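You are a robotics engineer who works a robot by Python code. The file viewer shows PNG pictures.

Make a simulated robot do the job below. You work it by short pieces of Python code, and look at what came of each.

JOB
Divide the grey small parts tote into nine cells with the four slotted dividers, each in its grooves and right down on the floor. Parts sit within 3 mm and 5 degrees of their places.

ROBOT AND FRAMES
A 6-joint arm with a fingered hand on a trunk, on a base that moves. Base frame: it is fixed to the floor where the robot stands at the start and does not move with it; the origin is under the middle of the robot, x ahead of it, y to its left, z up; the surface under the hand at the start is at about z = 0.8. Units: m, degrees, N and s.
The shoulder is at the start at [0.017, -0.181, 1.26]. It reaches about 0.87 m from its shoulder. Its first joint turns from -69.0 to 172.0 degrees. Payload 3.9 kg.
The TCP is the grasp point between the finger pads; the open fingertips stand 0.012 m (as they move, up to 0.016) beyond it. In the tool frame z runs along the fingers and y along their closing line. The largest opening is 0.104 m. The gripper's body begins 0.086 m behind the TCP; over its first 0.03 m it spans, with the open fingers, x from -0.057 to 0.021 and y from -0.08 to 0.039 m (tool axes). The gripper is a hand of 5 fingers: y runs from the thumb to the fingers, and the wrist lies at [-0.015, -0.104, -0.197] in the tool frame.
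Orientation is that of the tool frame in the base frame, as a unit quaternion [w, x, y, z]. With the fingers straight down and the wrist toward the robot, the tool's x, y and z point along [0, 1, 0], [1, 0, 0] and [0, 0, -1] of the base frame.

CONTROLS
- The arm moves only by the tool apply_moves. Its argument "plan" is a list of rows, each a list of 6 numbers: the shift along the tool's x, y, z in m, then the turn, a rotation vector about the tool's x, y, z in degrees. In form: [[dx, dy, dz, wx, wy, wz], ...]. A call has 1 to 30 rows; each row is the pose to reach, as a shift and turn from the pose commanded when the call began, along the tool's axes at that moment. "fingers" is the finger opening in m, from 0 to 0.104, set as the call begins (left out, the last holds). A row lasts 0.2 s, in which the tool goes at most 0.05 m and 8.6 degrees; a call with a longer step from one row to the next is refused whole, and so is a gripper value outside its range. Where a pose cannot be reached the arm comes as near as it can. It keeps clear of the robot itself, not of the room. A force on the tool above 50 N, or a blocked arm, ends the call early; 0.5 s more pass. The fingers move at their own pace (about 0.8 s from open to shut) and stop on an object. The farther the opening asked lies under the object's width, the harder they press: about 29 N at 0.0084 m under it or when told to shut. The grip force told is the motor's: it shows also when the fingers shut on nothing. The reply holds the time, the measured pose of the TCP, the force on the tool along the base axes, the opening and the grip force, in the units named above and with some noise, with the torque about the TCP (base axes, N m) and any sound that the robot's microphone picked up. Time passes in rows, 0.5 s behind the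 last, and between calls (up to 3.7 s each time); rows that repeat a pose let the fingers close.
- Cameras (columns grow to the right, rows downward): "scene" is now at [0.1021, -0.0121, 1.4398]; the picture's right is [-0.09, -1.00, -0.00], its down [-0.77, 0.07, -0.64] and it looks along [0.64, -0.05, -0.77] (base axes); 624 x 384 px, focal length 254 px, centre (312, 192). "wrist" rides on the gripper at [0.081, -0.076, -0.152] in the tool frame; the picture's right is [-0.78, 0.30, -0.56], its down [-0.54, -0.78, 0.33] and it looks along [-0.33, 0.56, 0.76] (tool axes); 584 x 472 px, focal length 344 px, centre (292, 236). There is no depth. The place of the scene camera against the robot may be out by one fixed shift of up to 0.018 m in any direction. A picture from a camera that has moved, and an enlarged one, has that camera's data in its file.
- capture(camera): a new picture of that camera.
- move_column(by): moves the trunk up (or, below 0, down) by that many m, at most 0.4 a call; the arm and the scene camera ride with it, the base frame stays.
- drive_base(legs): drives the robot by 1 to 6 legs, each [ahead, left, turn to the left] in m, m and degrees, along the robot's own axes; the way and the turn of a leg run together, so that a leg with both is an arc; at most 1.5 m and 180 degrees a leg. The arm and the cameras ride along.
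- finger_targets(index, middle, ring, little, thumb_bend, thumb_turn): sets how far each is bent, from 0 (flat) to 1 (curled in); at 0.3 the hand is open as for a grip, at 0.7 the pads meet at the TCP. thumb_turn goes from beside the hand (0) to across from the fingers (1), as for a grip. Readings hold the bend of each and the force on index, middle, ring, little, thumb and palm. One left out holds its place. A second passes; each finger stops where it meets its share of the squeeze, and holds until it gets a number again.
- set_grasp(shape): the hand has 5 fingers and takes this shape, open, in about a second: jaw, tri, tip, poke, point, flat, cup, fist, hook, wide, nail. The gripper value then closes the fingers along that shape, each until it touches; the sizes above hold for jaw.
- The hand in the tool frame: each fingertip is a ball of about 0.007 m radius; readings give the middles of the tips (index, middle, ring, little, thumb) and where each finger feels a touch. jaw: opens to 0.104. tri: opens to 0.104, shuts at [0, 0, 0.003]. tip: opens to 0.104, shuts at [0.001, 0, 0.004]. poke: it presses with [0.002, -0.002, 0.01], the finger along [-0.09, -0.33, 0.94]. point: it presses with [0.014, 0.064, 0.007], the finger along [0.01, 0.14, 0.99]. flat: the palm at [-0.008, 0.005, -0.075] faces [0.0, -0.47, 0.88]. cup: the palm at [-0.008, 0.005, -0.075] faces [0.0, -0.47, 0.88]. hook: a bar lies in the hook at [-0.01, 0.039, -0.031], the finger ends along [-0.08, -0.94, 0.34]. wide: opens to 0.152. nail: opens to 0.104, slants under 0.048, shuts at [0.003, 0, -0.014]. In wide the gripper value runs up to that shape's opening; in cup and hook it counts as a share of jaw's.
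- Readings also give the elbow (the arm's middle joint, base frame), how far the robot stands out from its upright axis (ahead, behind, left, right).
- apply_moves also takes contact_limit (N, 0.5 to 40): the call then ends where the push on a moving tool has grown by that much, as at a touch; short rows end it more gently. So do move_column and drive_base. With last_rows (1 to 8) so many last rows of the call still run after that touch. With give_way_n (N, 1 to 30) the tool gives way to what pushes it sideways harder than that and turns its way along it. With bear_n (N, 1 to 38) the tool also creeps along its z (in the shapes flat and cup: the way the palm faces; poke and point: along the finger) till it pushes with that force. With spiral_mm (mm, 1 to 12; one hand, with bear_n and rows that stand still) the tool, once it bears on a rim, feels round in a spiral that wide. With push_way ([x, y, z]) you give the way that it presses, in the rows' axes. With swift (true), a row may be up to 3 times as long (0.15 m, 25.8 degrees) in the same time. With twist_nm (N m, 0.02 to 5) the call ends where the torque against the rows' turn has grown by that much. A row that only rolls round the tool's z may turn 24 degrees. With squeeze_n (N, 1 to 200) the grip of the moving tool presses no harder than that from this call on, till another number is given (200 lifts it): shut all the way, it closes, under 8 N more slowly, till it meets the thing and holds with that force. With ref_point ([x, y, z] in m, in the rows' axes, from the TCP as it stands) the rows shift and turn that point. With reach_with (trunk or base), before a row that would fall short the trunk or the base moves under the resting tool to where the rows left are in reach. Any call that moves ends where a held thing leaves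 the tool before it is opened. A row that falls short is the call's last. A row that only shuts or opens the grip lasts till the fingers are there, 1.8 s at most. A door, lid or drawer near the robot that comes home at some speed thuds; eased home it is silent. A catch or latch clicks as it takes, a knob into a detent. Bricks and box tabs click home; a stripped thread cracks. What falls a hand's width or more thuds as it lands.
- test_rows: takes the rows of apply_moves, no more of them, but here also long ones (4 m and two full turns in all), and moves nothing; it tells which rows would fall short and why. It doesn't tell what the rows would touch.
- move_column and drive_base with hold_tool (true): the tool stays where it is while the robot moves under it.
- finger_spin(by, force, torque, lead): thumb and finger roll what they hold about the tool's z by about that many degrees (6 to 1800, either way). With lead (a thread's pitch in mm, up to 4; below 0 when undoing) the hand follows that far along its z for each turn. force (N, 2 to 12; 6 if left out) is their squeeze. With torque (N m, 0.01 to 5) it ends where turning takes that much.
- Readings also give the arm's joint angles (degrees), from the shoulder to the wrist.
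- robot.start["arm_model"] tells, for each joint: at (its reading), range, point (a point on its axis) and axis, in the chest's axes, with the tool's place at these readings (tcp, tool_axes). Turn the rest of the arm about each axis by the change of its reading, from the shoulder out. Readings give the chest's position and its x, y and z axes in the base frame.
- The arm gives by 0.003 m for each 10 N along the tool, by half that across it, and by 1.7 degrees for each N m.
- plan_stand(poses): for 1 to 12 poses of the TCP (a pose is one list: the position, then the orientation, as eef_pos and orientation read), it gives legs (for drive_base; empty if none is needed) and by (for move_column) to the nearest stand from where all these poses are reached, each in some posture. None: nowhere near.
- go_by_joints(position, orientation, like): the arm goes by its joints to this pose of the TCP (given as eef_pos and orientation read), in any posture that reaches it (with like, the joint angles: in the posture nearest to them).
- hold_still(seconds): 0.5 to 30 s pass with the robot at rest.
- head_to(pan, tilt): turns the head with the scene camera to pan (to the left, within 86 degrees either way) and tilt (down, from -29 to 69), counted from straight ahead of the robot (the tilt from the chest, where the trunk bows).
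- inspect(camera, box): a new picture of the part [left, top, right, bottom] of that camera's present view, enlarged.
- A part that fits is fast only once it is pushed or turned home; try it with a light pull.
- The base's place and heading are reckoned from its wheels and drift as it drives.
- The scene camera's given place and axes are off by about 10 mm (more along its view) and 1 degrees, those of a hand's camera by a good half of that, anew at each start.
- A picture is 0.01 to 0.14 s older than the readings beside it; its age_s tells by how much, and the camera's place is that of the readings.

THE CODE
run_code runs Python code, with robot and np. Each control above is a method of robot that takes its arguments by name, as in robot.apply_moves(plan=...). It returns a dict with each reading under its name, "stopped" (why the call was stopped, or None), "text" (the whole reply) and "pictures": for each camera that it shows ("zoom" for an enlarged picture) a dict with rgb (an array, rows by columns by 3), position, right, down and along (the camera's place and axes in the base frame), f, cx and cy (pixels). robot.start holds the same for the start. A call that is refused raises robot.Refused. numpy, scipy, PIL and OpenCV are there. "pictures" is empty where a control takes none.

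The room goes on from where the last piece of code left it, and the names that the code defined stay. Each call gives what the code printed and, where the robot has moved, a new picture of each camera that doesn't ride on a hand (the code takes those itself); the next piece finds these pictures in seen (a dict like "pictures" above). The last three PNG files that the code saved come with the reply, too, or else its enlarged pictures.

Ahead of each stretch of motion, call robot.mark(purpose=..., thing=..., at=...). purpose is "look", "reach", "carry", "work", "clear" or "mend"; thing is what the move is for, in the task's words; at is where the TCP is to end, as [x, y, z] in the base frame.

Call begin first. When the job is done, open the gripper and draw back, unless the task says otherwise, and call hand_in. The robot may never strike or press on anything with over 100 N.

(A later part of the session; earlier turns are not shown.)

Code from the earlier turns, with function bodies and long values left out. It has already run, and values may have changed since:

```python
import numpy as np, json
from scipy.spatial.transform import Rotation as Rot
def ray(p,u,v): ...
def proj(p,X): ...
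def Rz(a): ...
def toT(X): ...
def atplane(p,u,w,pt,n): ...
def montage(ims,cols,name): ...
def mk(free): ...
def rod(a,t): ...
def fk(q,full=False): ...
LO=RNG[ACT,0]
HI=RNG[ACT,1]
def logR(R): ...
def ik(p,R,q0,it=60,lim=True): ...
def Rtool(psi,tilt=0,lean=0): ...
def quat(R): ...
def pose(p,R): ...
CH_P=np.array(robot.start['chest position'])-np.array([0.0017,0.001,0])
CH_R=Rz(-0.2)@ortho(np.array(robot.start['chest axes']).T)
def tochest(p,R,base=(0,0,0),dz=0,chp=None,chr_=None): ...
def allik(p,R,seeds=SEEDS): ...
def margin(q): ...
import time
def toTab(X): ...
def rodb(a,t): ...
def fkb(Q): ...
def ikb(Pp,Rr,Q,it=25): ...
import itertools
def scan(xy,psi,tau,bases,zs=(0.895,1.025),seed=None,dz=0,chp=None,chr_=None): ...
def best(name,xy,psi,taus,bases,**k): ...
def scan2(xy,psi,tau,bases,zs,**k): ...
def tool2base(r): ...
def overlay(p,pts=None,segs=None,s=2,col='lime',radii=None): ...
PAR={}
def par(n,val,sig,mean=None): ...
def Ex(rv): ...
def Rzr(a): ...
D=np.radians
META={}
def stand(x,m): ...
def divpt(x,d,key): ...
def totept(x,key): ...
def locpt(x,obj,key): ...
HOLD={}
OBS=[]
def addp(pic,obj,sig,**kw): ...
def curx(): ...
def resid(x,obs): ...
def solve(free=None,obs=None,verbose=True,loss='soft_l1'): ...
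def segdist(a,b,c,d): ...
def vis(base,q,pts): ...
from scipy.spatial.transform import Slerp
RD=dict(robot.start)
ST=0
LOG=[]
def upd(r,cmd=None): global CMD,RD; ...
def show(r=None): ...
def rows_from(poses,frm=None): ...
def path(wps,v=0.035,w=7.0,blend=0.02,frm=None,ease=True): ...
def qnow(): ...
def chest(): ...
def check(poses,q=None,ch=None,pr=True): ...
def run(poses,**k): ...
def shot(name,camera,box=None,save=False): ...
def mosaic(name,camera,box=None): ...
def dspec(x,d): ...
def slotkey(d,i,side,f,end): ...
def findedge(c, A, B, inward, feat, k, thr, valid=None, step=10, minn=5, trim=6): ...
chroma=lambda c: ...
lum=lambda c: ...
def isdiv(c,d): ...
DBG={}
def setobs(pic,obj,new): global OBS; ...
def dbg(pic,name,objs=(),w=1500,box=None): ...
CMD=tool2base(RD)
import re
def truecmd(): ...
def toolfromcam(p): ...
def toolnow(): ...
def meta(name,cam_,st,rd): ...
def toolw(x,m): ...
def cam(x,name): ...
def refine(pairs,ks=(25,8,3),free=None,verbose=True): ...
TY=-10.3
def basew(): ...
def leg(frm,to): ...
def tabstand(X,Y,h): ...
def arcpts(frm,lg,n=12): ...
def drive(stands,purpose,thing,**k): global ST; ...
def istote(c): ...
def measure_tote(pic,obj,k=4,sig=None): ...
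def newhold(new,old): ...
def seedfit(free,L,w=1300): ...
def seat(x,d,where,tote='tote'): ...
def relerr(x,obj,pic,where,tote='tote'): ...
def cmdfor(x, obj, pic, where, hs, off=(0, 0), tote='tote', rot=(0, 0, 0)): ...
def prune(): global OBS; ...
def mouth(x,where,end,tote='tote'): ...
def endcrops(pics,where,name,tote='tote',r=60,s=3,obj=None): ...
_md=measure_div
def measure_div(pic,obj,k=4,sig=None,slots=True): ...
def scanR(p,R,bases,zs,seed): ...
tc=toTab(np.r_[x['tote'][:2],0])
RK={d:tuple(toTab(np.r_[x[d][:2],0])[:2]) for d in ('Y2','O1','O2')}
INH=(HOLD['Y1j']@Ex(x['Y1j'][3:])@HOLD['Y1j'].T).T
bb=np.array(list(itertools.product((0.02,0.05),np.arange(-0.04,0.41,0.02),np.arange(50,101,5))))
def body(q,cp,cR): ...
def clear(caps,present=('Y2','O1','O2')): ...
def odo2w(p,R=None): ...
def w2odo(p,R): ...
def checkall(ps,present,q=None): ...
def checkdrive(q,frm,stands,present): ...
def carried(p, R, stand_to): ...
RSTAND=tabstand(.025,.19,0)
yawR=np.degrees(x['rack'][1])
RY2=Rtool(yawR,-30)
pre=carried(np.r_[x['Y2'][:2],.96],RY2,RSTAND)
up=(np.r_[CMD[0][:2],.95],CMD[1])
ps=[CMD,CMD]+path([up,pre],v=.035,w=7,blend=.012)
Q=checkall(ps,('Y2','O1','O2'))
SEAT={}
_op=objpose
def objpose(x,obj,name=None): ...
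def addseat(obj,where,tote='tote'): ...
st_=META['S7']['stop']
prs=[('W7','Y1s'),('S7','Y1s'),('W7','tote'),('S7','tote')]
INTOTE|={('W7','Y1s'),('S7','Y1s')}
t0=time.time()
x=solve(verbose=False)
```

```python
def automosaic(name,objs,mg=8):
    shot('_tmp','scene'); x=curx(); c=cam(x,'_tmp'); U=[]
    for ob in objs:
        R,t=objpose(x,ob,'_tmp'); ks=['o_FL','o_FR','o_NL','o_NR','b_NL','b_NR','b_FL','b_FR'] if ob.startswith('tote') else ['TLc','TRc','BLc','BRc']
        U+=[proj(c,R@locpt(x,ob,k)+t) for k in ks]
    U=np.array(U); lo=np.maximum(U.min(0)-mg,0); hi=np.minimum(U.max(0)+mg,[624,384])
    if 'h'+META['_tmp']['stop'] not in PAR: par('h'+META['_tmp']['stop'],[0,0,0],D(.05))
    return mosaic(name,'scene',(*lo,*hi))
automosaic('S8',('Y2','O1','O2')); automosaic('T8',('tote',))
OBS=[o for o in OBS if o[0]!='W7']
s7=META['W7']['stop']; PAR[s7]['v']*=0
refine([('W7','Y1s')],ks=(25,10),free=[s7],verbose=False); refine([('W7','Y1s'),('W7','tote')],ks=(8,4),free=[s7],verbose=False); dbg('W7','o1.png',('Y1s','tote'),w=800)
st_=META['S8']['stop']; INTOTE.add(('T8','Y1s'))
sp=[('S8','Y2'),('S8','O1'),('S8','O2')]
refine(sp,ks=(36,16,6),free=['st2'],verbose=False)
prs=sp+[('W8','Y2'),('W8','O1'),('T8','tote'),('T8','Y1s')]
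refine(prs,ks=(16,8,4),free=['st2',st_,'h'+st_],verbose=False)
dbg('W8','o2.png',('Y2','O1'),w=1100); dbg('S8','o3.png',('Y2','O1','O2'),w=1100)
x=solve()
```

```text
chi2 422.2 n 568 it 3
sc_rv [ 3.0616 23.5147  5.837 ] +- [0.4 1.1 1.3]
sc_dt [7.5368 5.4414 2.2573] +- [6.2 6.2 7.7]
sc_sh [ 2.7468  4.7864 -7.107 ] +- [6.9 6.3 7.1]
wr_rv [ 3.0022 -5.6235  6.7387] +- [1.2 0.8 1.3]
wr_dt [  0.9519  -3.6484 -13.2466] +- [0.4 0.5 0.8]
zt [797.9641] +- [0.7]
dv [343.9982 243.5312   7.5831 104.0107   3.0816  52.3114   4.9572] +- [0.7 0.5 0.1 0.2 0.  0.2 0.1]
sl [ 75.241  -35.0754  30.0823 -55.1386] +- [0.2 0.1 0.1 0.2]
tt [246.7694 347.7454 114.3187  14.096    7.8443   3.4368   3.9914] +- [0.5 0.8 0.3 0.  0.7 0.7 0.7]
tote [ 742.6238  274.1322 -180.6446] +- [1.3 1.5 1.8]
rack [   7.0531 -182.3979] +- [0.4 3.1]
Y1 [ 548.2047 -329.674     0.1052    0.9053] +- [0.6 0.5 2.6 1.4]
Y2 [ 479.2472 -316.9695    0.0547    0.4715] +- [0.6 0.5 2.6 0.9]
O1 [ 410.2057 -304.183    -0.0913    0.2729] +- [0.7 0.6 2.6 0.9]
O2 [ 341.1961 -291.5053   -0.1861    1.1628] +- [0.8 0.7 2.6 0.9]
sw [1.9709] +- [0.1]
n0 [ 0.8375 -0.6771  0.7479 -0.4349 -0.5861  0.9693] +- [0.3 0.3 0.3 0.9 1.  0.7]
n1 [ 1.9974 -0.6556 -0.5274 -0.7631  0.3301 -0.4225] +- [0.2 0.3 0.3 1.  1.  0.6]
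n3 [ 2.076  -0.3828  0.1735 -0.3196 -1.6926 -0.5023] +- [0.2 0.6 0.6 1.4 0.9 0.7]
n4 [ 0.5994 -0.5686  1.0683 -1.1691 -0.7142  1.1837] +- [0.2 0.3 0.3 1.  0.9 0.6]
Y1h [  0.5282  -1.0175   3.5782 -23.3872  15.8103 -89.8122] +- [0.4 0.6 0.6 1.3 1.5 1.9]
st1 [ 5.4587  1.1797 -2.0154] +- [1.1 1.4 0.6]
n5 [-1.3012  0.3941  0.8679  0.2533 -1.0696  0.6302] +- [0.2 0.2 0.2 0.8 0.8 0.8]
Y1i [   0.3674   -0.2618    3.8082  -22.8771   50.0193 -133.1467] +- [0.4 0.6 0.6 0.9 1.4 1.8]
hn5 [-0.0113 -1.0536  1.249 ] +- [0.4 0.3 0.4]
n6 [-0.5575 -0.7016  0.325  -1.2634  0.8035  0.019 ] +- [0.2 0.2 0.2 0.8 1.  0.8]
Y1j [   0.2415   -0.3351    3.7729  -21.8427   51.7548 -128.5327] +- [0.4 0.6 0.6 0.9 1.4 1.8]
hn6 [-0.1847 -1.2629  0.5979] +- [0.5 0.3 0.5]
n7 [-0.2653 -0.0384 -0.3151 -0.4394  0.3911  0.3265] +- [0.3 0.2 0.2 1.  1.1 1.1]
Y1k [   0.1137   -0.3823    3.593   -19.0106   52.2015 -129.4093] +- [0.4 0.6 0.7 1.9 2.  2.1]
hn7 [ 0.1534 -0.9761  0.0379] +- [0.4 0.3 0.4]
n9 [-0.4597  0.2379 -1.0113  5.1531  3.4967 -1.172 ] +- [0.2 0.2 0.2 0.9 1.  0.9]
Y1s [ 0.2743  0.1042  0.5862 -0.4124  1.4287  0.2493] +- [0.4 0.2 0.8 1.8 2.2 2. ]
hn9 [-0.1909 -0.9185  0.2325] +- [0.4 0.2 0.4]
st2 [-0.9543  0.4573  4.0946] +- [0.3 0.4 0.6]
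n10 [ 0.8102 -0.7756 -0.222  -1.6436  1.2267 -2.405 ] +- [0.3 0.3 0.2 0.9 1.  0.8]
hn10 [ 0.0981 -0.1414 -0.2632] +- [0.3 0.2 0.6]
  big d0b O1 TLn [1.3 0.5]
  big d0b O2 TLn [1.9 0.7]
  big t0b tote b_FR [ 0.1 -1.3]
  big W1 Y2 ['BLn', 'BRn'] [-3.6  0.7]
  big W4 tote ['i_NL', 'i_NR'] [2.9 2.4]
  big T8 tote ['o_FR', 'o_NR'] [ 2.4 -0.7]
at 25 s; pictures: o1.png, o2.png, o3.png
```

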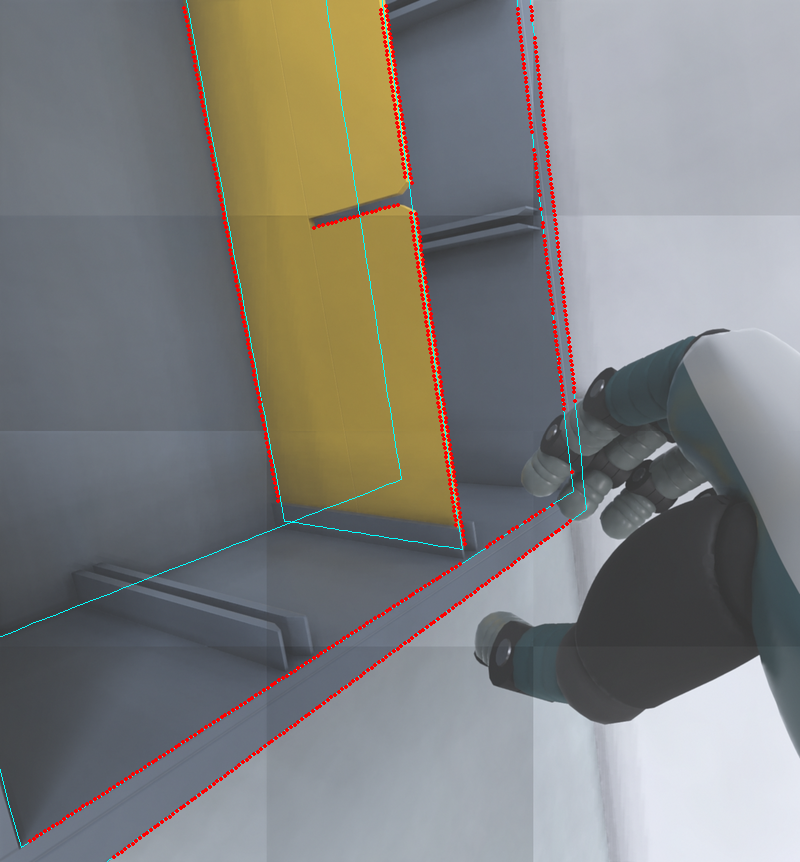

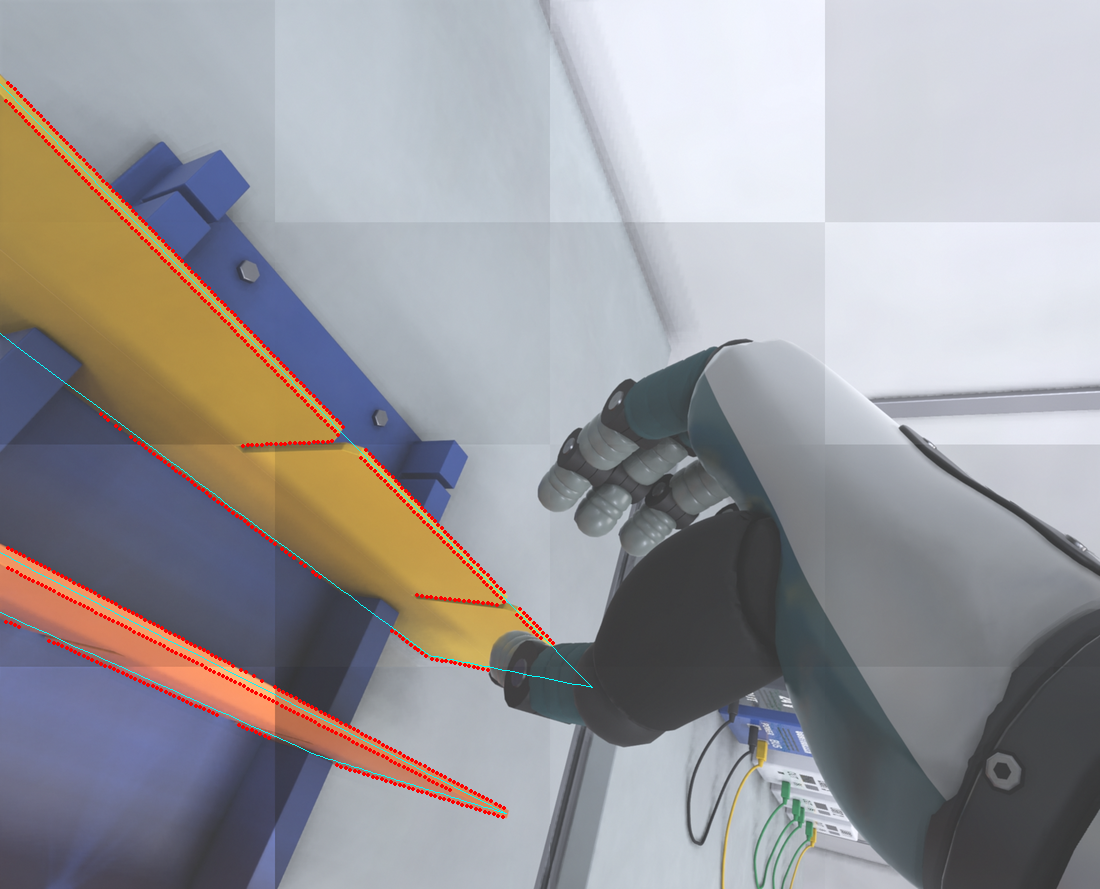

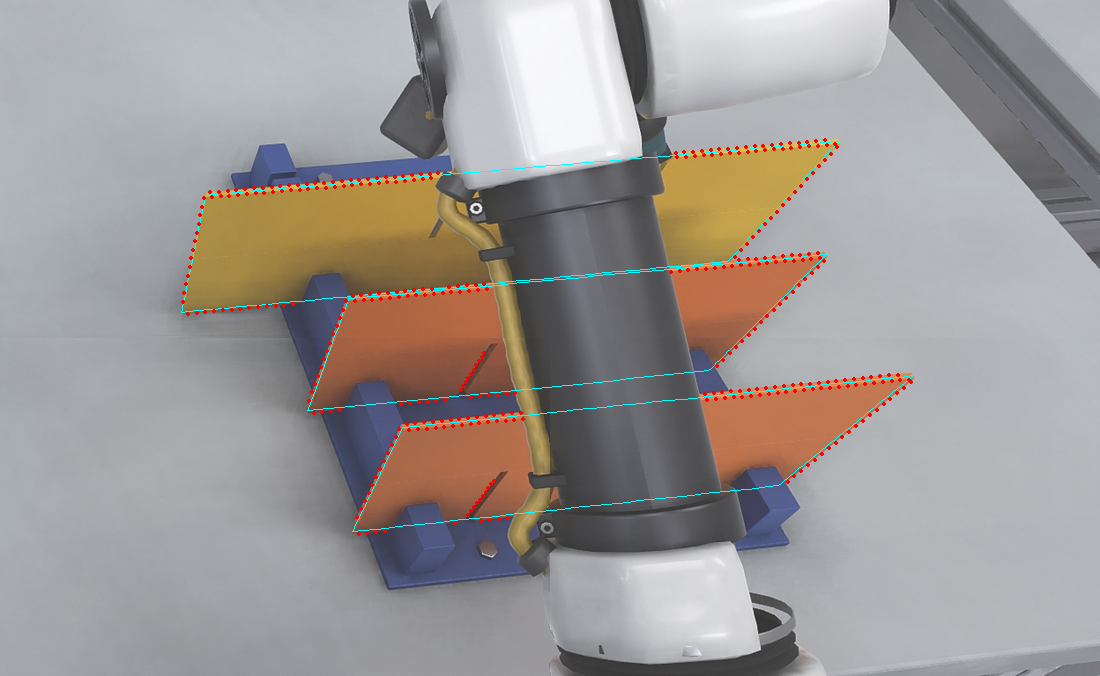

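```python
def meta(name,cam_,st,rd):
    META[name]=dict(cam=cam_,st=st,base=np.array(rd['robot x, y, heading']),tool=toolnow(),stop='n%d'%len(LOG))
    if META[name]['stop'] not in PAR: par(META[name]['stop'],np.zeros(6),[.0008]*3+[D(.13)]*3)
for n in list(PAR):
    if re.fullmatch(r'n\d+',n): PAR[n]['s'][:]=[.0008]*3+[D(.13)]*3
def cmdtool(x,pic,p,R):
    # commanded pose (odometry frame) that brings the tool, as seen in pic, to world pose (p,R)
    Rt,tt_=toolw(x,META[pic]); cp,cR=odo2w(*CMD); dR=R@Rt.T
    return w2odo(p+cp-tt_,dR@cR)
ztop=x['zt'][0]+x['rack'][0]+x['dv'][3]; yawR=np.degrees(x['rack'][1]); print(ztop,yawR)
RY2=Rtool(yawR,-30)@Ex([0,0,D(-7)])
gp=np.r_[x['Y2'][:2],ztop-.0245]+RY2[:,1]*.0008
a=cmdtool(x,'W8',gp+[0,0,.045],RY2); b=cmdtool(x,'W8',gp,RY2); print(CMD[0],a[0],b[0])
ps=path([a,b],v=.028,w=6,blend=.008); checkall(ps,('Y2','O1','O2')); print(np.array([p_[0] for p_ in ps]))
robot.mark(purpose='reach',thing='near yellow slotted divider',at=[float(v_) for v_ in b[0]])
r=run(ps)
shot('w9a','wrist',save=True)
```

```text
0.9090278706106173 -10.45063048423929
[ 0.46   -0.3317  0.9613] [ 0.4762 -0.3191  0.9305] [ 0.4762 -0.3191  0.8855]
ik ok True min margin 31.4 max step 3.9 end [ 17.  17.  97.  -4. -74. -17.]
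{'upper': (0.167, 'table'), 'elbow': (0.099, 'O2'), 'fore': (0.071, 'O2'), 'wrist': (0.101, 'O1'), 'palm': (0.013, 'Y2'), 'cam': (0.05, 'O1')}
[[ 0.4647 -0.3281  0.9524]
 [ 0.4735 -0.3213  0.9345]
 [ 0.4762 -0.3191  0.9143]
 [ 0.4762 -0.3191  0.893 ]
 [ 0.4762 -0.3191  0.8855]]
t 26.5 stopped None | pos [ 0.4775 -0.3193  0.8841] | err mm [ 1.3 -0.2 -1.4] deg [ 0.1  -0.15 -0.  ] | F [-0.6, 0.5, -1.0] T [0.01, 0.01, -0.01] open 0.0404 grip 0.1 [0.0, 0.1, 0.0, 0.1, 0.0, 0.0] q [16.4, 16.3, 0.0, 97.9, -4.6, -74.6, -16.7] base [0.0513, 0.1781, -11.1]
at 27 s; pictures: scene, w9a.png
```

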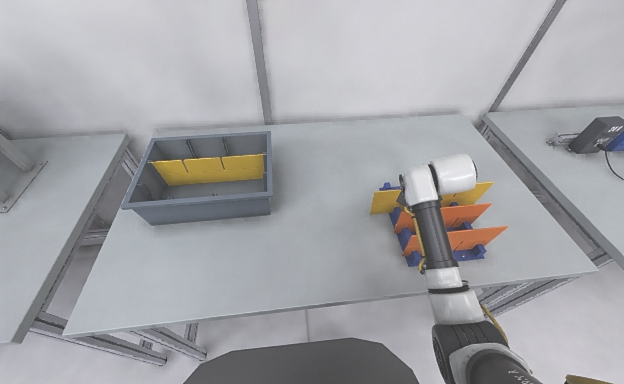

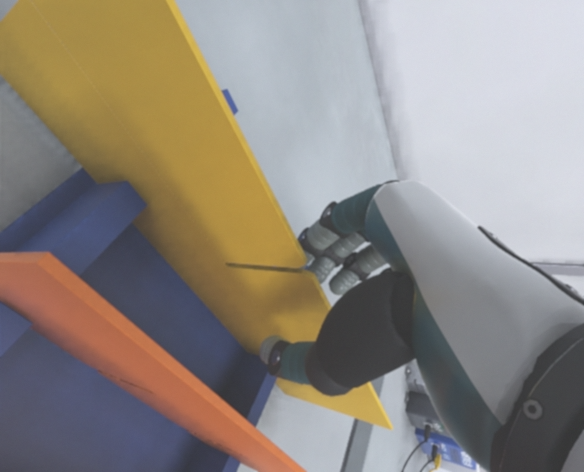

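```python
r=run([CMD],fingers=0.0); print(r['fingertips'],r['touch'])
def plateclear(Q,hold,d):
    cp,cR=chest(); out={}; Lh=.172 if d[0]=='Y' else .122
    G=np.array([[0,a,z] for a in np.linspace(-Lh,Lh,15) for z in (0,.052,.104)])
    zmin=[]
    for q in Q:
        xx,R=fk(q); Rt=cR@R; X=(G-[0,0,.08])@(Rt@hold).T+cp+cR@xx; zmin.append(X[:,2].min())
        for n,a,b,rr in body(q,cp,cR)[:4]:
            t=np.clip(((X-a)@(b-a))/((b-a)@(b-a)),0,1)[:,None]; out[n]=min(out.get(n,9),round(float(np.linalg.norm(X-a-t*(b-a),axis=1).min()-rr),3))
    print('plate to arm',out,'lowest',np.round(zmin,3))
HOLD['Y2h']=RY2.T@Rz(yawR)
TST=tabstand(.04,.18,72); Rs,ts=seat(x,'Y2','near')
hov=carried(ts+[0,0,.08+.14],Rs@HOLD['Y2h'].T,TST); print(hov[0])
up=(np.r_[CMD[0][:2],1.018],CMD[1])
ps=[(CMD[0]+[0,0,.005],CMD[1])]+path([up,hov],v=.035,w=7.5,blend=.012,frm=(CMD[0]+[0,0,.005],CMD[1])); print(len(ps))
Q=checkall(ps,('O1','O2')); plateclear(Q,HOLD['Y2h'],'Y2'); checkdrive(Q[-1],basew(),[TST],('O1','O2')); print(np.round(Q))
print(robot.test_rows(plan=rows_from(ps))['text'])
```

```text
t 28.8 stopped None | pos [ 0.4774 -0.3192  0.8838] | err mm [ 1.2 -0.1 -1.7] deg [ 0.11 -0.1   0.15] | F [0.5, -0.8, 0.5] T [0.05, -0.01, 0.1] open 0.0 grip 28.7 [17.2, 4.1, 4.7, 0.0, 26.0, 0.1] q [16.4, 16.3, 0.0, 97.9, -4.4, -74.5, -16.7] base [0.0512, 0.1781, -11.1]
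[[0.0064, 0.0039, 0.0053], [-0.0119, 0.0034, 0.0019], [-0.0271, 0.0008, 0.0009], [-0.0433, 0.0028, -0.0114], [0.0006, -0.0078, 0.0019]] [[0.0062, -0.0006, 0.0043], [-0.0111, -0.0015, 0.0011], [-0.0256, -0.0047, 0.0005], None, [-0.0006, -0.0045, 0.0016]]
[ 0.3426 -0.3774  1.022 ]
21
ik ok False min margin 15.5 max step 23.8 end [  13.   78.   85.  120.  -94. -125.]
{'upper': (0.159, 'O2'), 'elbow': (0.099, 'O2'), 'fore': (0.074, 'O2'), 'wrist': (0.106, 'O1'), 'palm': (0.044, 'O1'), 'cam': (0.054, 'O1')}
plate to arm {'upper': 0.181, 'elbow': 0.126, 'fore': 0.125, 'wrist': 0.127} lowest [0.81  0.827 0.861 0.894 0.926 0.938 0.938 0.939 0.939 0.939 0.938 0.935 0.937 0.938 0.937 0.938 0.941 0.94  0.942 0.942 0.942]
drive {'upper': (0.236, 'O2'), 'elbow': (0.233, 'O2'), 'fore': (0.168, 'wall'), 'wrist': (0.092, 'wall'), 'palm': (0.123, 'wall'), 'cam': (0.157, 'wall')}
[[  17.   17.   98.   -4.  -75.  -17.]
 [  18.   17.  100.   -3.  -78.  -17.]
 [  20.   18.  103.   -2.  -83.  -18.]
 [  23.   19.  105.   -1.  -89.  -19.]
 [  27.   20.  107.    0.  -94.  -20.]
 [  26.   24.  111.    7.  -95.  -21.]
 [  22.   32.  114.   18.  -92.  -22.]
 [  17.   41.  117.   30.  -86.  -22.]
 [  12.   52.  119.   41.  -77.  -22.]
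 [   4.   65.  119.   52.  -64.  -22.]
 [ -11.   87.  118.   65.  -40.  -21.]
 [ -16.   98.  117.   81.  -29.  -34.]
 [ -15.   99.  115.   94.  -29.  -49.]
 [ -15.  101.  112.  107.  -30.  -65.]
 [ -15.  104.  107.  122.  -32.  -83.]
 [ -17.  107.  100.  139.  -38. -104.]
 [ -17.  106.   93.  149.  -50. -120.]
 [ -11.  100.   91.  143.  -62. -124.]
 [   2.   88.   89.  129.  -77. -121.]
 [  10.   80.   86.  122.  -90. -124.]
 [  13.   78.   85.  120.  -94. -125.]]
would fall short: row 11, 12, 13, 14, 15, 16, 17, 18, 19, 20, 21 (row 11: the arm can't take that pose from this posture; short by 0.003 m and 2.0 degrees; another posture of the arm reaches the last pose; with reach_with the robot looks for a place from which the rows are in reach)
fingertips at the last pose, as now bent (base frame): [[0.34, -0.375, 1.013], [0.354, -0.372, 1.025], [0.367, -0.371, 1.033], [0.373, -0.367, 1.052], [0.346, -0.386, 1.019]]
at 29 s; pictures: scene
```

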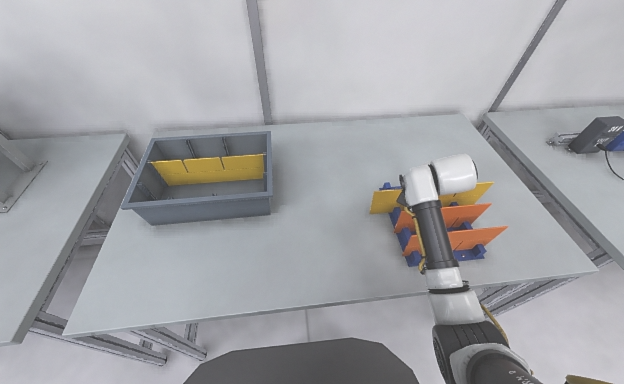

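```python
def svq(Q):
    xx,Rq,pts,axs=fkb(np.atleast_2d(Q)); J=np.concatenate([np.cross(axs,xx[:,None]-pts),0.3*axs],2).transpose(0,2,1); return np.linalg.svd(J,compute_uv=False)[:,-1]
def jointway(a,b,qa,qb,n=6):
    # waypoints between tool poses a and b whose xy and heading follow a straight joint line, kept level
    cp,cR=chest(); out=[]; tot=np.degrees(logR(b[1]@a[1].T))
    e0=a[0]-(cp+cR@fk(qa)[0]); e1=b[0]-(cp+cR@fk(qb)[0]); sl=Slerp([0,1],Rot.from_matrix([a[1],b[1]]))
    for s in np.linspace(0,1,n+1)[1:-1]:
        xx,R=fk(qa+s*(qb-qa)); p=cp+cR@xx+e0*(1-s)+e1*s; p[2]=a[0][2]*(1-s)+b[0][2]*s
        ss=np.linspace(0,1,101); Rs_=sl(ss).as_matrix(); k=np.argmax(np.einsum('nij,ij->n',Rs_,cR@R)); out.append((p,Rs_[k]))
    return out+[b]
cp,cR=chest()
def ikp(p,q0): 
    cp,cR=chest(); return ik(cR.T@(p[0]-cp),cR.T@p[1],q0,lim=False)[0]
for st in [(.04,.18,72),(.04,.16,72),(.04,.14,74),(.05,.14,74),(.04,.12,76),(.05,.1,78),(.04,.2,68)]:
    T_=tabstand(*st); o=[]
    for h in (.138,.116,0):
        q=ikp(carried(ts+[0,0,.08+h],Rs@HOLD['Y2h'].T,T_),[20,60,70,100,-96,-130]); o.append((np.round(q).astype(int).tolist(),round(float(svq(q)[0]),3)))
    print(st,o)
TST=tabstand(.045,.14,74); hov=carried(ts+[0,0,.08+.138],Rs@HOLD['Y2h'].T,TST)
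qa=ikp(up,qnow()); qb=ikp(hov,[20,60,70,100,-96,-130])
ps=[(CMD[0]+[0,0,.005],CMD[1])]+path([up]+jointway(up,hov,qa,qb),v=.035,w=7.5,blend=.012,frm=(CMD[0]+[0,0,.005],CMD[1])); print(len(ps))
Q=checkall(ps,('O1','O2')); plateclear(Q,HOLD['Y2h'],'Y2'); checkdrive(Q[-1],basew(),[TST],('O1','O2')); print(np.c_[np.round(Q),svq(Q),[p_[0] for p_ in ps]])
print(robot.test_rows(plan=rows_from(ps))['text'])
```

```text
(0.04, 0.18, 72) [([13, 78, 85, 120, -93, -125], 0.037), ([11, 76, 84, 118, -93, -127], 0.04), ([12, 61, 75, 103, -94, -136], 0.058)]
(0.04, 0.16, 72) [([21, 70, 83, 112, -100, -122], 0.049), ([19, 69, 82, 110, -99, -123], 0.051), ([18, 57, 73, 97, -97, -135], 0.061)]
(0.04, 0.14, 74) [([22, 70, 82, 112, -99, -121], 0.048), ([20, 69, 81, 110, -98, -123], 0.05), ([18, 57, 71, 97, -96, -134], 0.059)]
(0.05, 0.14, 74) [([18, 73, 84, 114, -96, -120], 0.046), ([17, 71, 84, 112, -95, -122], 0.048), ([15, 58, 74, 99, -94, -133], 0.061)]
(0.04, 0.12, 76) [([22, 70, 80, 111, -99, -121], 0.048), ([21, 69, 79, 109, -98, -123], 0.049), ([19, 57, 69, 97, -96, -134], 0.057)]
(0.05, 0.1, 78) [([20, 72, 81, 113, -96, -120], 0.045), ([18, 71, 80, 111, -95, -122], 0.047), ([17, 58, 71, 98, -93, -133], 0.058)]
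(0.04, 0.2, 68) [([21, 70, 85, 113, -101, -122], 0.05), ([19, 68, 84, 111, -100, -124], 0.052), ([17, 56, 75, 97, -99, -136], 0.063)]
20
ik ok True min margin 17.3 max step 19.5 end [  20.   72.   83.  113.  -98. -121.]
{'upper': (0.159, 'O2'), 'elbow': (0.1, 'O2'), 'fore': (0.074, 'O2'), 'wrist': (0.106, 'O1'), 'palm': (0.044, 'O1'), 'cam': (0.054, 'O1')}
plate to arm {'upper': 0.163, 'elbow': 0.107, 'fore': 0.119, 'wrist': 0.127} lowest [0.81  0.828 0.863 0.897 0.93  0.938 0.938 0.938 0.938 0.939 0.939 0.939 0.939 0.939 0.939 0.939 0.94  0.94  0.94  0.94 ]
drive {'upper': (0.205, 'O2'), 'elbow': (0.202, 'O2'), 'fore': (0.166, 'wall'), 'wrist': (0.087, 'wall'), 'palm': (0.119, 'wall'), 'cam': (0.156, 'wall')}
[[  17.       17.       98.       -4.      -75.      -17.        0.126     0.4762   -0.3191    0.8905]
 [  18.       17.      100.       -3.      -78.      -17.        0.123     0.4762   -0.3191    0.9079]
 [  20.       18.      103.       -2.      -84.      -18.        0.116     0.4762   -0.3191    0.9427]
 [  24.       19.      106.       -1.      -89.      -19.        0.1091    0.4762   -0.3191    0.9774]
 [  27.       20.      108.        1.      -94.      -20.        0.1026    0.476    -0.3197    1.0098]
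 [  26.       25.      110.        9.      -94.      -22.        0.0926    0.4728   -0.3261    1.0181]
 [  23.       33.      112.       20.      -90.      -23.        0.082     0.4686   -0.3345    1.0182]
 [  20.       41.      113.       32.      -84.      -25.        0.072     0.4638   -0.3427    1.0183]
 [  15.       50.      113.       43.      -77.      -28.        0.0606    0.4568   -0.35      1.0185]
 [  11.       60.      113.       55.      -68.      -33.        0.0483    0.4496   -0.3571    1.0186]
 [   6.       70.      111.       68.      -58.      -40.        0.0342    0.4414   -0.3636    1.0187]
 [  -1.       81.      109.       84.      -48.      -51.        0.0176    0.4321   -0.3691    1.0188]
 [  -6.       90.      106.      103.      -41.      -68.        0.0056    0.4227   -0.3743    1.019 ]
 [  -5.       91.      101.      114.      -46.      -83.        0.0089    0.4128   -0.3779    1.0191]
 [  -0.       87.       97.      117.      -56.      -94.        0.0172    0.4027   -0.3809    1.0192]
 [   5.       83.       93.      118.      -66.     -101.        0.0257    0.3928   -0.3826    1.0194]
 [   9.       80.       90.      117.      -76.     -108.        0.0331    0.3831   -0.383     1.0195]
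 [  14.       76.       87.      115.      -86.     -114.        0.0397    0.3739   -0.3822    1.0197]
 [  19.       73.       84.      114.      -95.     -119.        0.0453    0.3654   -0.3798    1.0199]
 [  20.       72.       83.      113.      -98.     -121.        0.047     0.3625   -0.3789    1.02  ]]
every row is in reach
fingertips at the last pose, as now bent (base frame): [[0.36, -0.376, 1.011], [0.374, -0.374, 1.023], [0.387, -0.373, 1.031], [0.394, -0.369, 1.05], [0.365, -0.387, 1.017]]
at 29 s; pictures: scene
```

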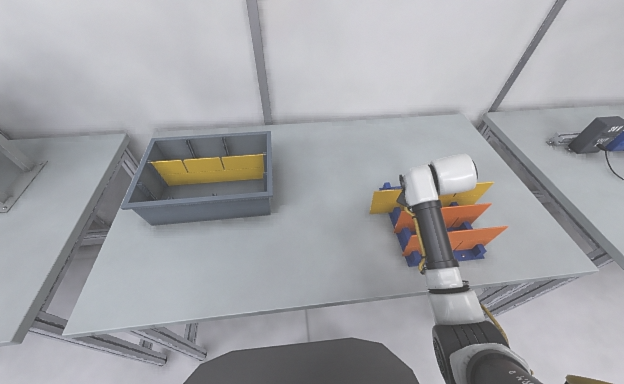

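```python
def bowed(a,b,qa,n=12,amps=np.arange(-.15,.151,.025),pr=True):
    cp,cR=chest(); A=np.array([[i,j,0] for i in amps for j in amps]); N=len(A); sl=Slerp([0,1],Rot.from_matrix([a[1],b[1]]))
    Q=np.tile(qa,(N,1)).astype(float); sc=np.full(N,1e9); cost=np.zeros(N); ss=np.linspace(0,1,n+1)[1:]
    for s in ss:
        Pp=(a[0]*(1-s)+b[0]*s+A*np.sin(np.pi*s)-cp)@cR; Q2,ok,sv=ikb(Pp,np.tile(cR.T@sl(s).as_matrix(),(N,1,1)),Q,it=12)
        cost+=((Q2-Q)**2).sum(1); Q=Q2; sc=np.minimum(sc,np.where(ok,np.minimum(np.minimum(Q-LO,HI-Q).min(1)*1.3,sv*400),-99))
    J=np.minimum(sc,17)-np.sqrt(cost*n)/15-np.linalg.norm(A,axis=1)*10; i=np.argmax(J)
    if pr: print('bow',A[i],'score %.1f'%sc[i],'travel %.0f'%np.sqrt(cost[i]*n),np.round(Q[i]))
    return [(a[0]*(1-s)+b[0]*s+A[i]*np.sin(np.pi*s),sl(s).as_matrix()) for s in ss]
ps=[(CMD[0]+[0,0,.005],CMD[1])]+path([up]+bowed(up,hov,qa),v=.035,w=7.5,blend=.012,frm=(CMD[0]+[0,0,.005],CMD[1])); print(len(ps))
Q=checkall(ps,('O1','O2')); plateclear(Q,HOLD['Y2h'],'Y2'); print(np.c_[np.round(Q),svq(Q),[p_[0] for p_ in ps]])
print(robot.test_rows(plan=rows_from(ps))['text'])
```

```text
bow [ 0.075 -0.025  0.   ] score 18.8 travel 170 [  20.   72.   83.  113.  -98. -121.]
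20
ik ok True min margin 17.3 max step 9.2 end [  20.   72.   83.  113.  -98. -121.]
{'upper': (0.158, 'O2'), 'elbow': (0.1, 'O2'), 'fore': (0.074, 'O2'), 'wrist': (0.106, 'O1'), 'palm': (0.044, 'O1'), 'cam': (0.054, 'O1')}
plate to arm {'upper': 0.162, 'elbow': 0.105, 'fore': 0.115, 'wrist': 0.127} lowest [0.81  0.828 0.863 0.897 0.93  0.938 0.938 0.938 0.938 0.939 0.939 0.939 0.939 0.939 0.939 0.939 0.94  0.94  0.94  0.94 ]
[[  17.       17.       98.       -4.      -75.      -17.        0.126     0.4762   -0.3191    0.8905]
 [  18.       17.      100.       -3.      -78.      -17.        0.123     0.4762   -0.3191    0.9079]
 [  20.       18.      103.       -2.      -84.      -18.        0.116     0.4762   -0.3191    0.9427]
 [  24.       19.      106.       -1.      -89.      -19.        0.1091    0.4762   -0.3191    0.9774]
 [  27.       20.      107.        1.      -94.      -20.        0.1031    0.4768   -0.3198    1.0098]
 [  28.       24.      107.        8.      -93.      -23.        0.0985    0.4832   -0.3272    1.0181]
 [  27.       28.      107.       17.      -90.      -27.        0.0953    0.4909   -0.3366    1.0183]
 [  27.       33.      105.       26.      -86.      -32.        0.0927    0.4971   -0.3456    1.0184]
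 [  27.       37.      103.       35.      -83.      -38.        0.0903    0.5013   -0.3539    1.0185]
 [  27.       41.      101.       45.      -81.      -45.        0.0874    0.5028   -0.3612    1.0187]
 [  27.       45.       99.       54.      -79.      -53.        0.0838    0.501    -0.3675    1.0188]
 [  28.       49.       96.       63.      -78.      -61.        0.0793    0.4957   -0.3726    1.0189]
 [  28.       52.       94.       72.      -79.      -70.        0.0744    0.4867   -0.3766    1.0191]
 [  27.       55.       92.       80.      -80.      -78.        0.0694    0.4742   -0.3793    1.0192]
 [  27.       59.       89.       88.      -83.      -87.        0.0646    0.4584   -0.3809    1.0194]
 [  26.       62.       87.       95.      -85.      -95.        0.0602    0.4396   -0.3815    1.0195]
 [  25.       65.       86.      101.      -89.     -103.        0.056     0.4183   -0.3813    1.0196]
 [  23.       68.       84.      107.      -93.     -111.        0.0521    0.3952   -0.3805    1.0198]
 [  21.       71.       83.      111.      -96.     -118.        0.0483    0.371    -0.3793    1.0199]
 [  20.       72.       83.      113.      -98.     -121.        0.047     0.3625   -0.3789    1.02  ]]
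every row is in reach
fingertips at the last pose, as now bent (base frame): [[0.36, -0.376, 1.011], [0.374, -0.374, 1.023], [0.387, -0.373, 1.031], [0.394, -0.369, 1.05], [0.365, -0.387, 1.017]]
at 29 s; pictures: scene
```

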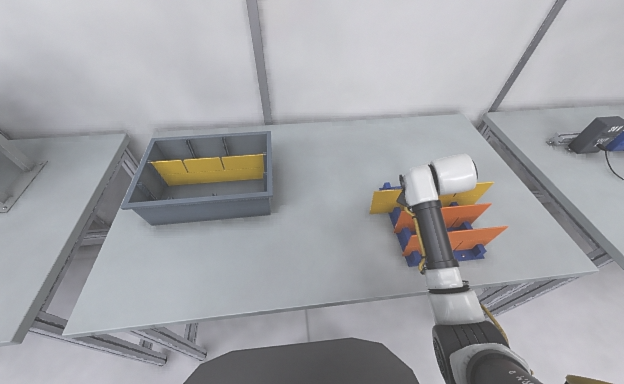

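```python
robot.mark(purpose='carry',thing='near yellow slotted divider',at=[float(v_) for v_ in ps[-1][0]])
r=run(ps); print(r['fingertips'],r['touch'])
par('Y2h',[0,-.001,0,0,0,0],[.008,.008,.008,.1,.1,.1]); PAR['Y2h']['v'][:3]+=HOLD['Y2h']@[0,0,-.004]
mosaic('W9','wrist'); automosaic('S9',('Y2h','O1','O2'))
DBG.clear(); dbg('W9','o1.png',('Y2h','O1','O2'),w=1100); dbg('S9','o2.png',('Y2h','O1','O2'),w=1100)
```

```text
t 33.9 stopped None | pos [ 0.3632 -0.3806  1.0195] | err mm [ 0.7 -1.7 -0.5] deg [ 0.19  0.33 -0.03] | F [-0.3, -0.5, -1.6] T [-0.01, -0.01, -0.02] open 0.0 grip 29.1 [17.6, 4.2, 3.6, 0.0, 25.6, 0.0] q [20.0, 71.8, 0.0, 83.8, 113.1, -97.6, -120.0] base [0.0512, 0.1781, -11.1]
[[0.0064, 0.0039, 0.0053], [-0.0112, 0.0038, 0.0024], [-0.0268, 0.0004, 0.0001], [-0.0433, 0.0028, -0.0114], [0.0006, -0.0078, 0.0019]] [[0.0071, 0.001, 0.0039], [-0.0102, -0.0012, 0.0018], [-0.0258, -0.0052, -0.0002], None, [0.0002, -0.0027, 0.003]]
at 34 s; pictures: scene, o1.png, o2.png
```

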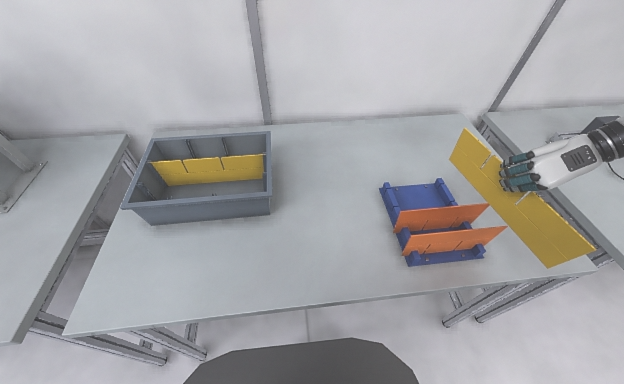

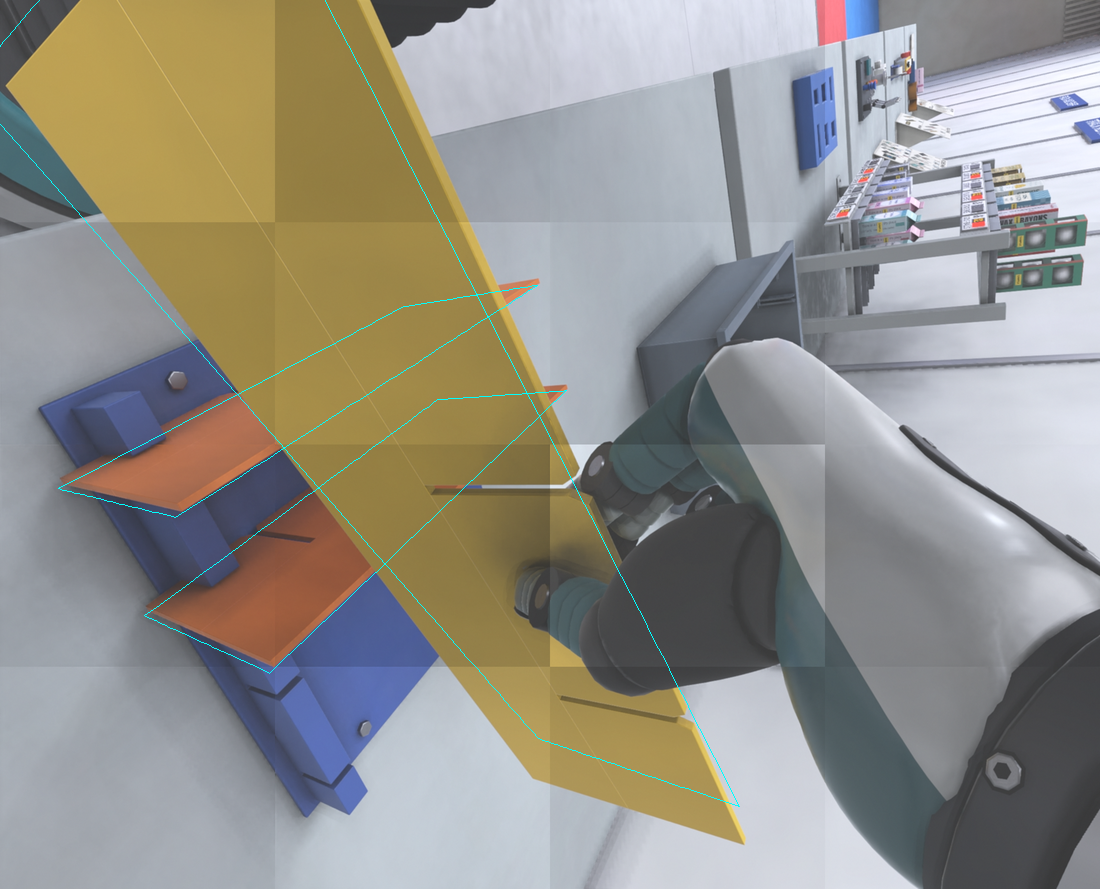

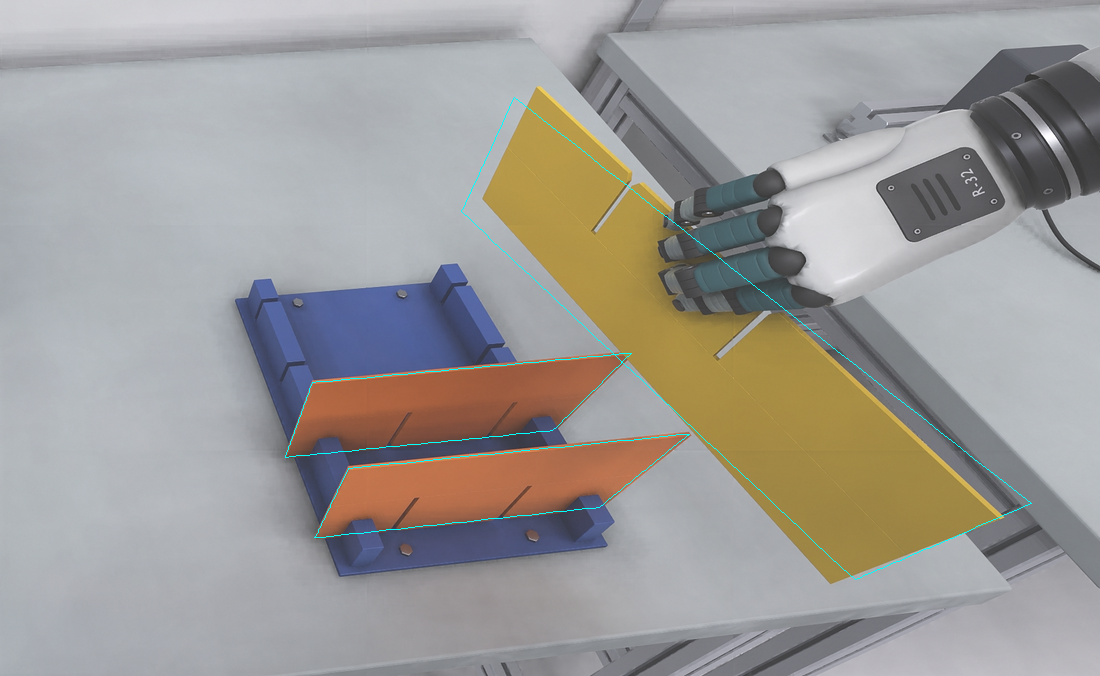

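```python
st_=META['S9']['stop']
seedfit(['Y2h'],[('S9','Y2h',dict(TRf=(537,88),BRf=(483,199),BLf=(830,583),TLf=(1001,518))),('W9','Y2h',dict(BLn=(7,92),BRn=(533,778),TRn=(743,844)))],w=1100)
prs=[('W9','Y2h'),('S9','Y2h'),('W9','O1'),('W9','O2'),('S9','O1'),('S9','O2')]
x=refine(prs,ks=(16,8,4),free=['Y2h',st_,'h'+st_],verbose=True)
dbg('W9','o1.png',('Y2h','O1','O2'),w=1100)
# how far the trunk's column stands out at table height
c=cam(x,'W9'); s=2336/1100; b=basew()
for u,w_ in [(393,46),(445,27),(493,7)]:
    o,d=ray(c,u*s,w_*s); tt_=((b[:2]-o[:2])@d[:2])/(d[:2]@d[:2]); X=o+d*tt_; print('column silhouette',X,'radius',np.linalg.norm(X[:2]-b[:2]))
def heldoff(x,obj):
    v=x[obj]; Rh=HOLD[obj]@Ex(v[3:]); return Rh,v[:3]-Rh@[0,0,.075]
def toolfor(x,obj,where,h):
    Rh,th=heldoff(x,obj); Rs,ts=seat(x,obj[:2],where); R=Rs@Rh.T; return ts+[0,0,h]-R@th,R
for st in [(.045,.14,74),(.045,.14,77),(.05,.12,80),(.05,.16,75),(.05,.18,72),(.05,.2,72),(.06,.16,74),(.06,.12,78),(.05,.08,83)]:
    T_=tabstand(*st); o=[]
    for h in (.116,0):
        q=ikp(carried(*toolfor(x,'Y2h','near',h),T_),[20,60,70,100,-96,-130]); o.append((np.round(q).astype(int).tolist(),round(float(svq(q)[0]),3)))
    print(st,o)
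```

```text
chi2 21.5 n 14 it 8
Y2h [  1.0879  -1.3752   3.6363 -26.4246  38.572  -82.1592] +- [0.4 0.4 0.3 2.5 7.7 2. ]
  big S9 Y2h TRf [-10.2  -0. ]
  big S9 Y2h BRf [-9.1  2.6]
chi2 42.9 n 78 it 1
Y2h [  2.8222  -0.1388   3.4222 -33.2673  43.2545 -89.3466] +- [0.  0.1 0.1 0.4 0.8 0.3]
n13 [ 1.4834 -2.9329  0.2835  0.3015 -0.4204  1.1349] +- [0.1 0.1 0.1 0.8 0.5 0.4]
hn13 [ 0.2719 -0.2244  0.4096] +- [0.1 0.2 0.3]
column silhouette [0.2232 0.1798 0.5968] radius 0.1729200345835037
column silhouette [0.2262 0.179  0.6703] radius 0.17594925165543088
column silhouette [0.2269 0.1788 0.7322] radius 0.1766119232541959
(0.045, 0.14, 74) [([28, 63, 76, 105, -109, -124], 0.056), ([25, 53, 65, 92, -106, -138], 0.056)]
(0.045, 0.14, 77) [([18, 72, 77, 114, -102, -127], 0.046), ([18, 59, 67, 100, -101, -138], 0.054)]
(0.05, 0.12, 80) [([13, 76, 77, 119, -97, -128], 0.039), ([15, 61, 67, 103, -98, -137], 0.052)]
(0.05, 0.16, 75) [([16, 73, 80, 116, -100, -127], 0.045), ([16, 59, 71, 101, -100, -137], 0.057)]
(0.05, 0.18, 72) [([19, 69, 81, 113, -104, -126], 0.051), ([18, 57, 72, 99, -103, -137], 0.06)]
(0.05, 0.2, 72) [([11, 77, 83, 121, -98, -129], 0.04), ([12, 61, 74, 104, -99, -138], 0.057)]
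(0.06, 0.16, 74) [([16, 72, 83, 115, -100, -125], 0.048), ([15, 58, 74, 101, -100, -135], 0.06)]
(0.06, 0.12, 78) [([18, 71, 80, 114, -100, -124], 0.047), ([17, 58, 70, 100, -99, -135], 0.057)]
(0.05, 0.08, 83) [([19, 72, 73, 113, -100, -126], 0.043), ([20, 59, 61, 99, -99, -138], 0.048)]
at 34 s; pictures: o1.png
```

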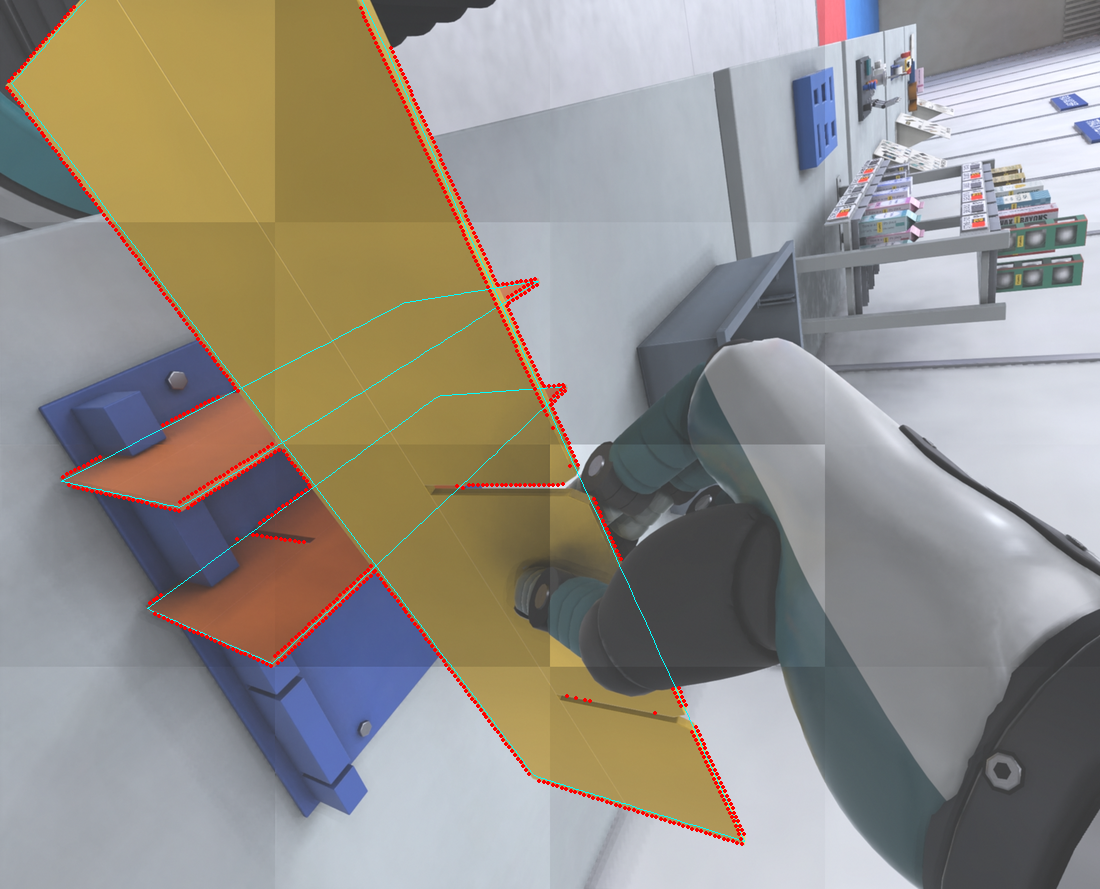

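```python
TST=tabstand(.055,.17,74); checkdrive(qnow(),basew(),[TST],('O1','O2'))
r=drive([TST],'carry','near yellow slotted divider'); print(r['fingertips'])
newhold('Y2i','Y2h'); PAR['Y2i']['v'][:]=PAR['Y2h']['v']
mosaic('W10','wrist'); automosaic('S10',('Y2i','tote'),mg=12)
DBG.clear(); dbg('W10','o1.png',('Y2i','tote','Y1s'),w=1100); dbg('S10','o2.png',('Y2i','tote','Y1s'),w=1100)
```

```text
drive {'upper': (0.207, 'O2'), 'elbow': (0.204, 'O2'), 'fore': (0.157, 'wall'), 'wrist': (0.078, 'wall'), 'palm': (0.111, 'wall'), 'cam': (0.147, 'wall')}
legs [[ 0.023 -0.037 74.565]] expected [ 0.0854  0.1568 63.4654]
t 37.5 stopped None | pos [0.7084 0.2956 1.0196] | err mm [0. 0. 0.] deg [0. 0. 0.] | F [0.2, -0.4, -1.0] T [-0.01, -0.01, 0.03] open 0.0 grip 28.8 [18.1, 3.6, 4.0, 0.0, 25.5, 0.0] q [19.7, 72.0, 0.0, 84.1, 113.3, -97.4, -119.9] base [0.0833, 0.1585, 62.3]
[[0.0064, 0.0028, 0.0037], [-0.0106, 0.0025, 0.0022], [-0.0268, 0.0004, 0.0001], [-0.0433, 0.0028, -0.0114], [0.0008, -0.009, 0.0027]]
at 38 s; pictures: scene, o1.png, o2.png
```

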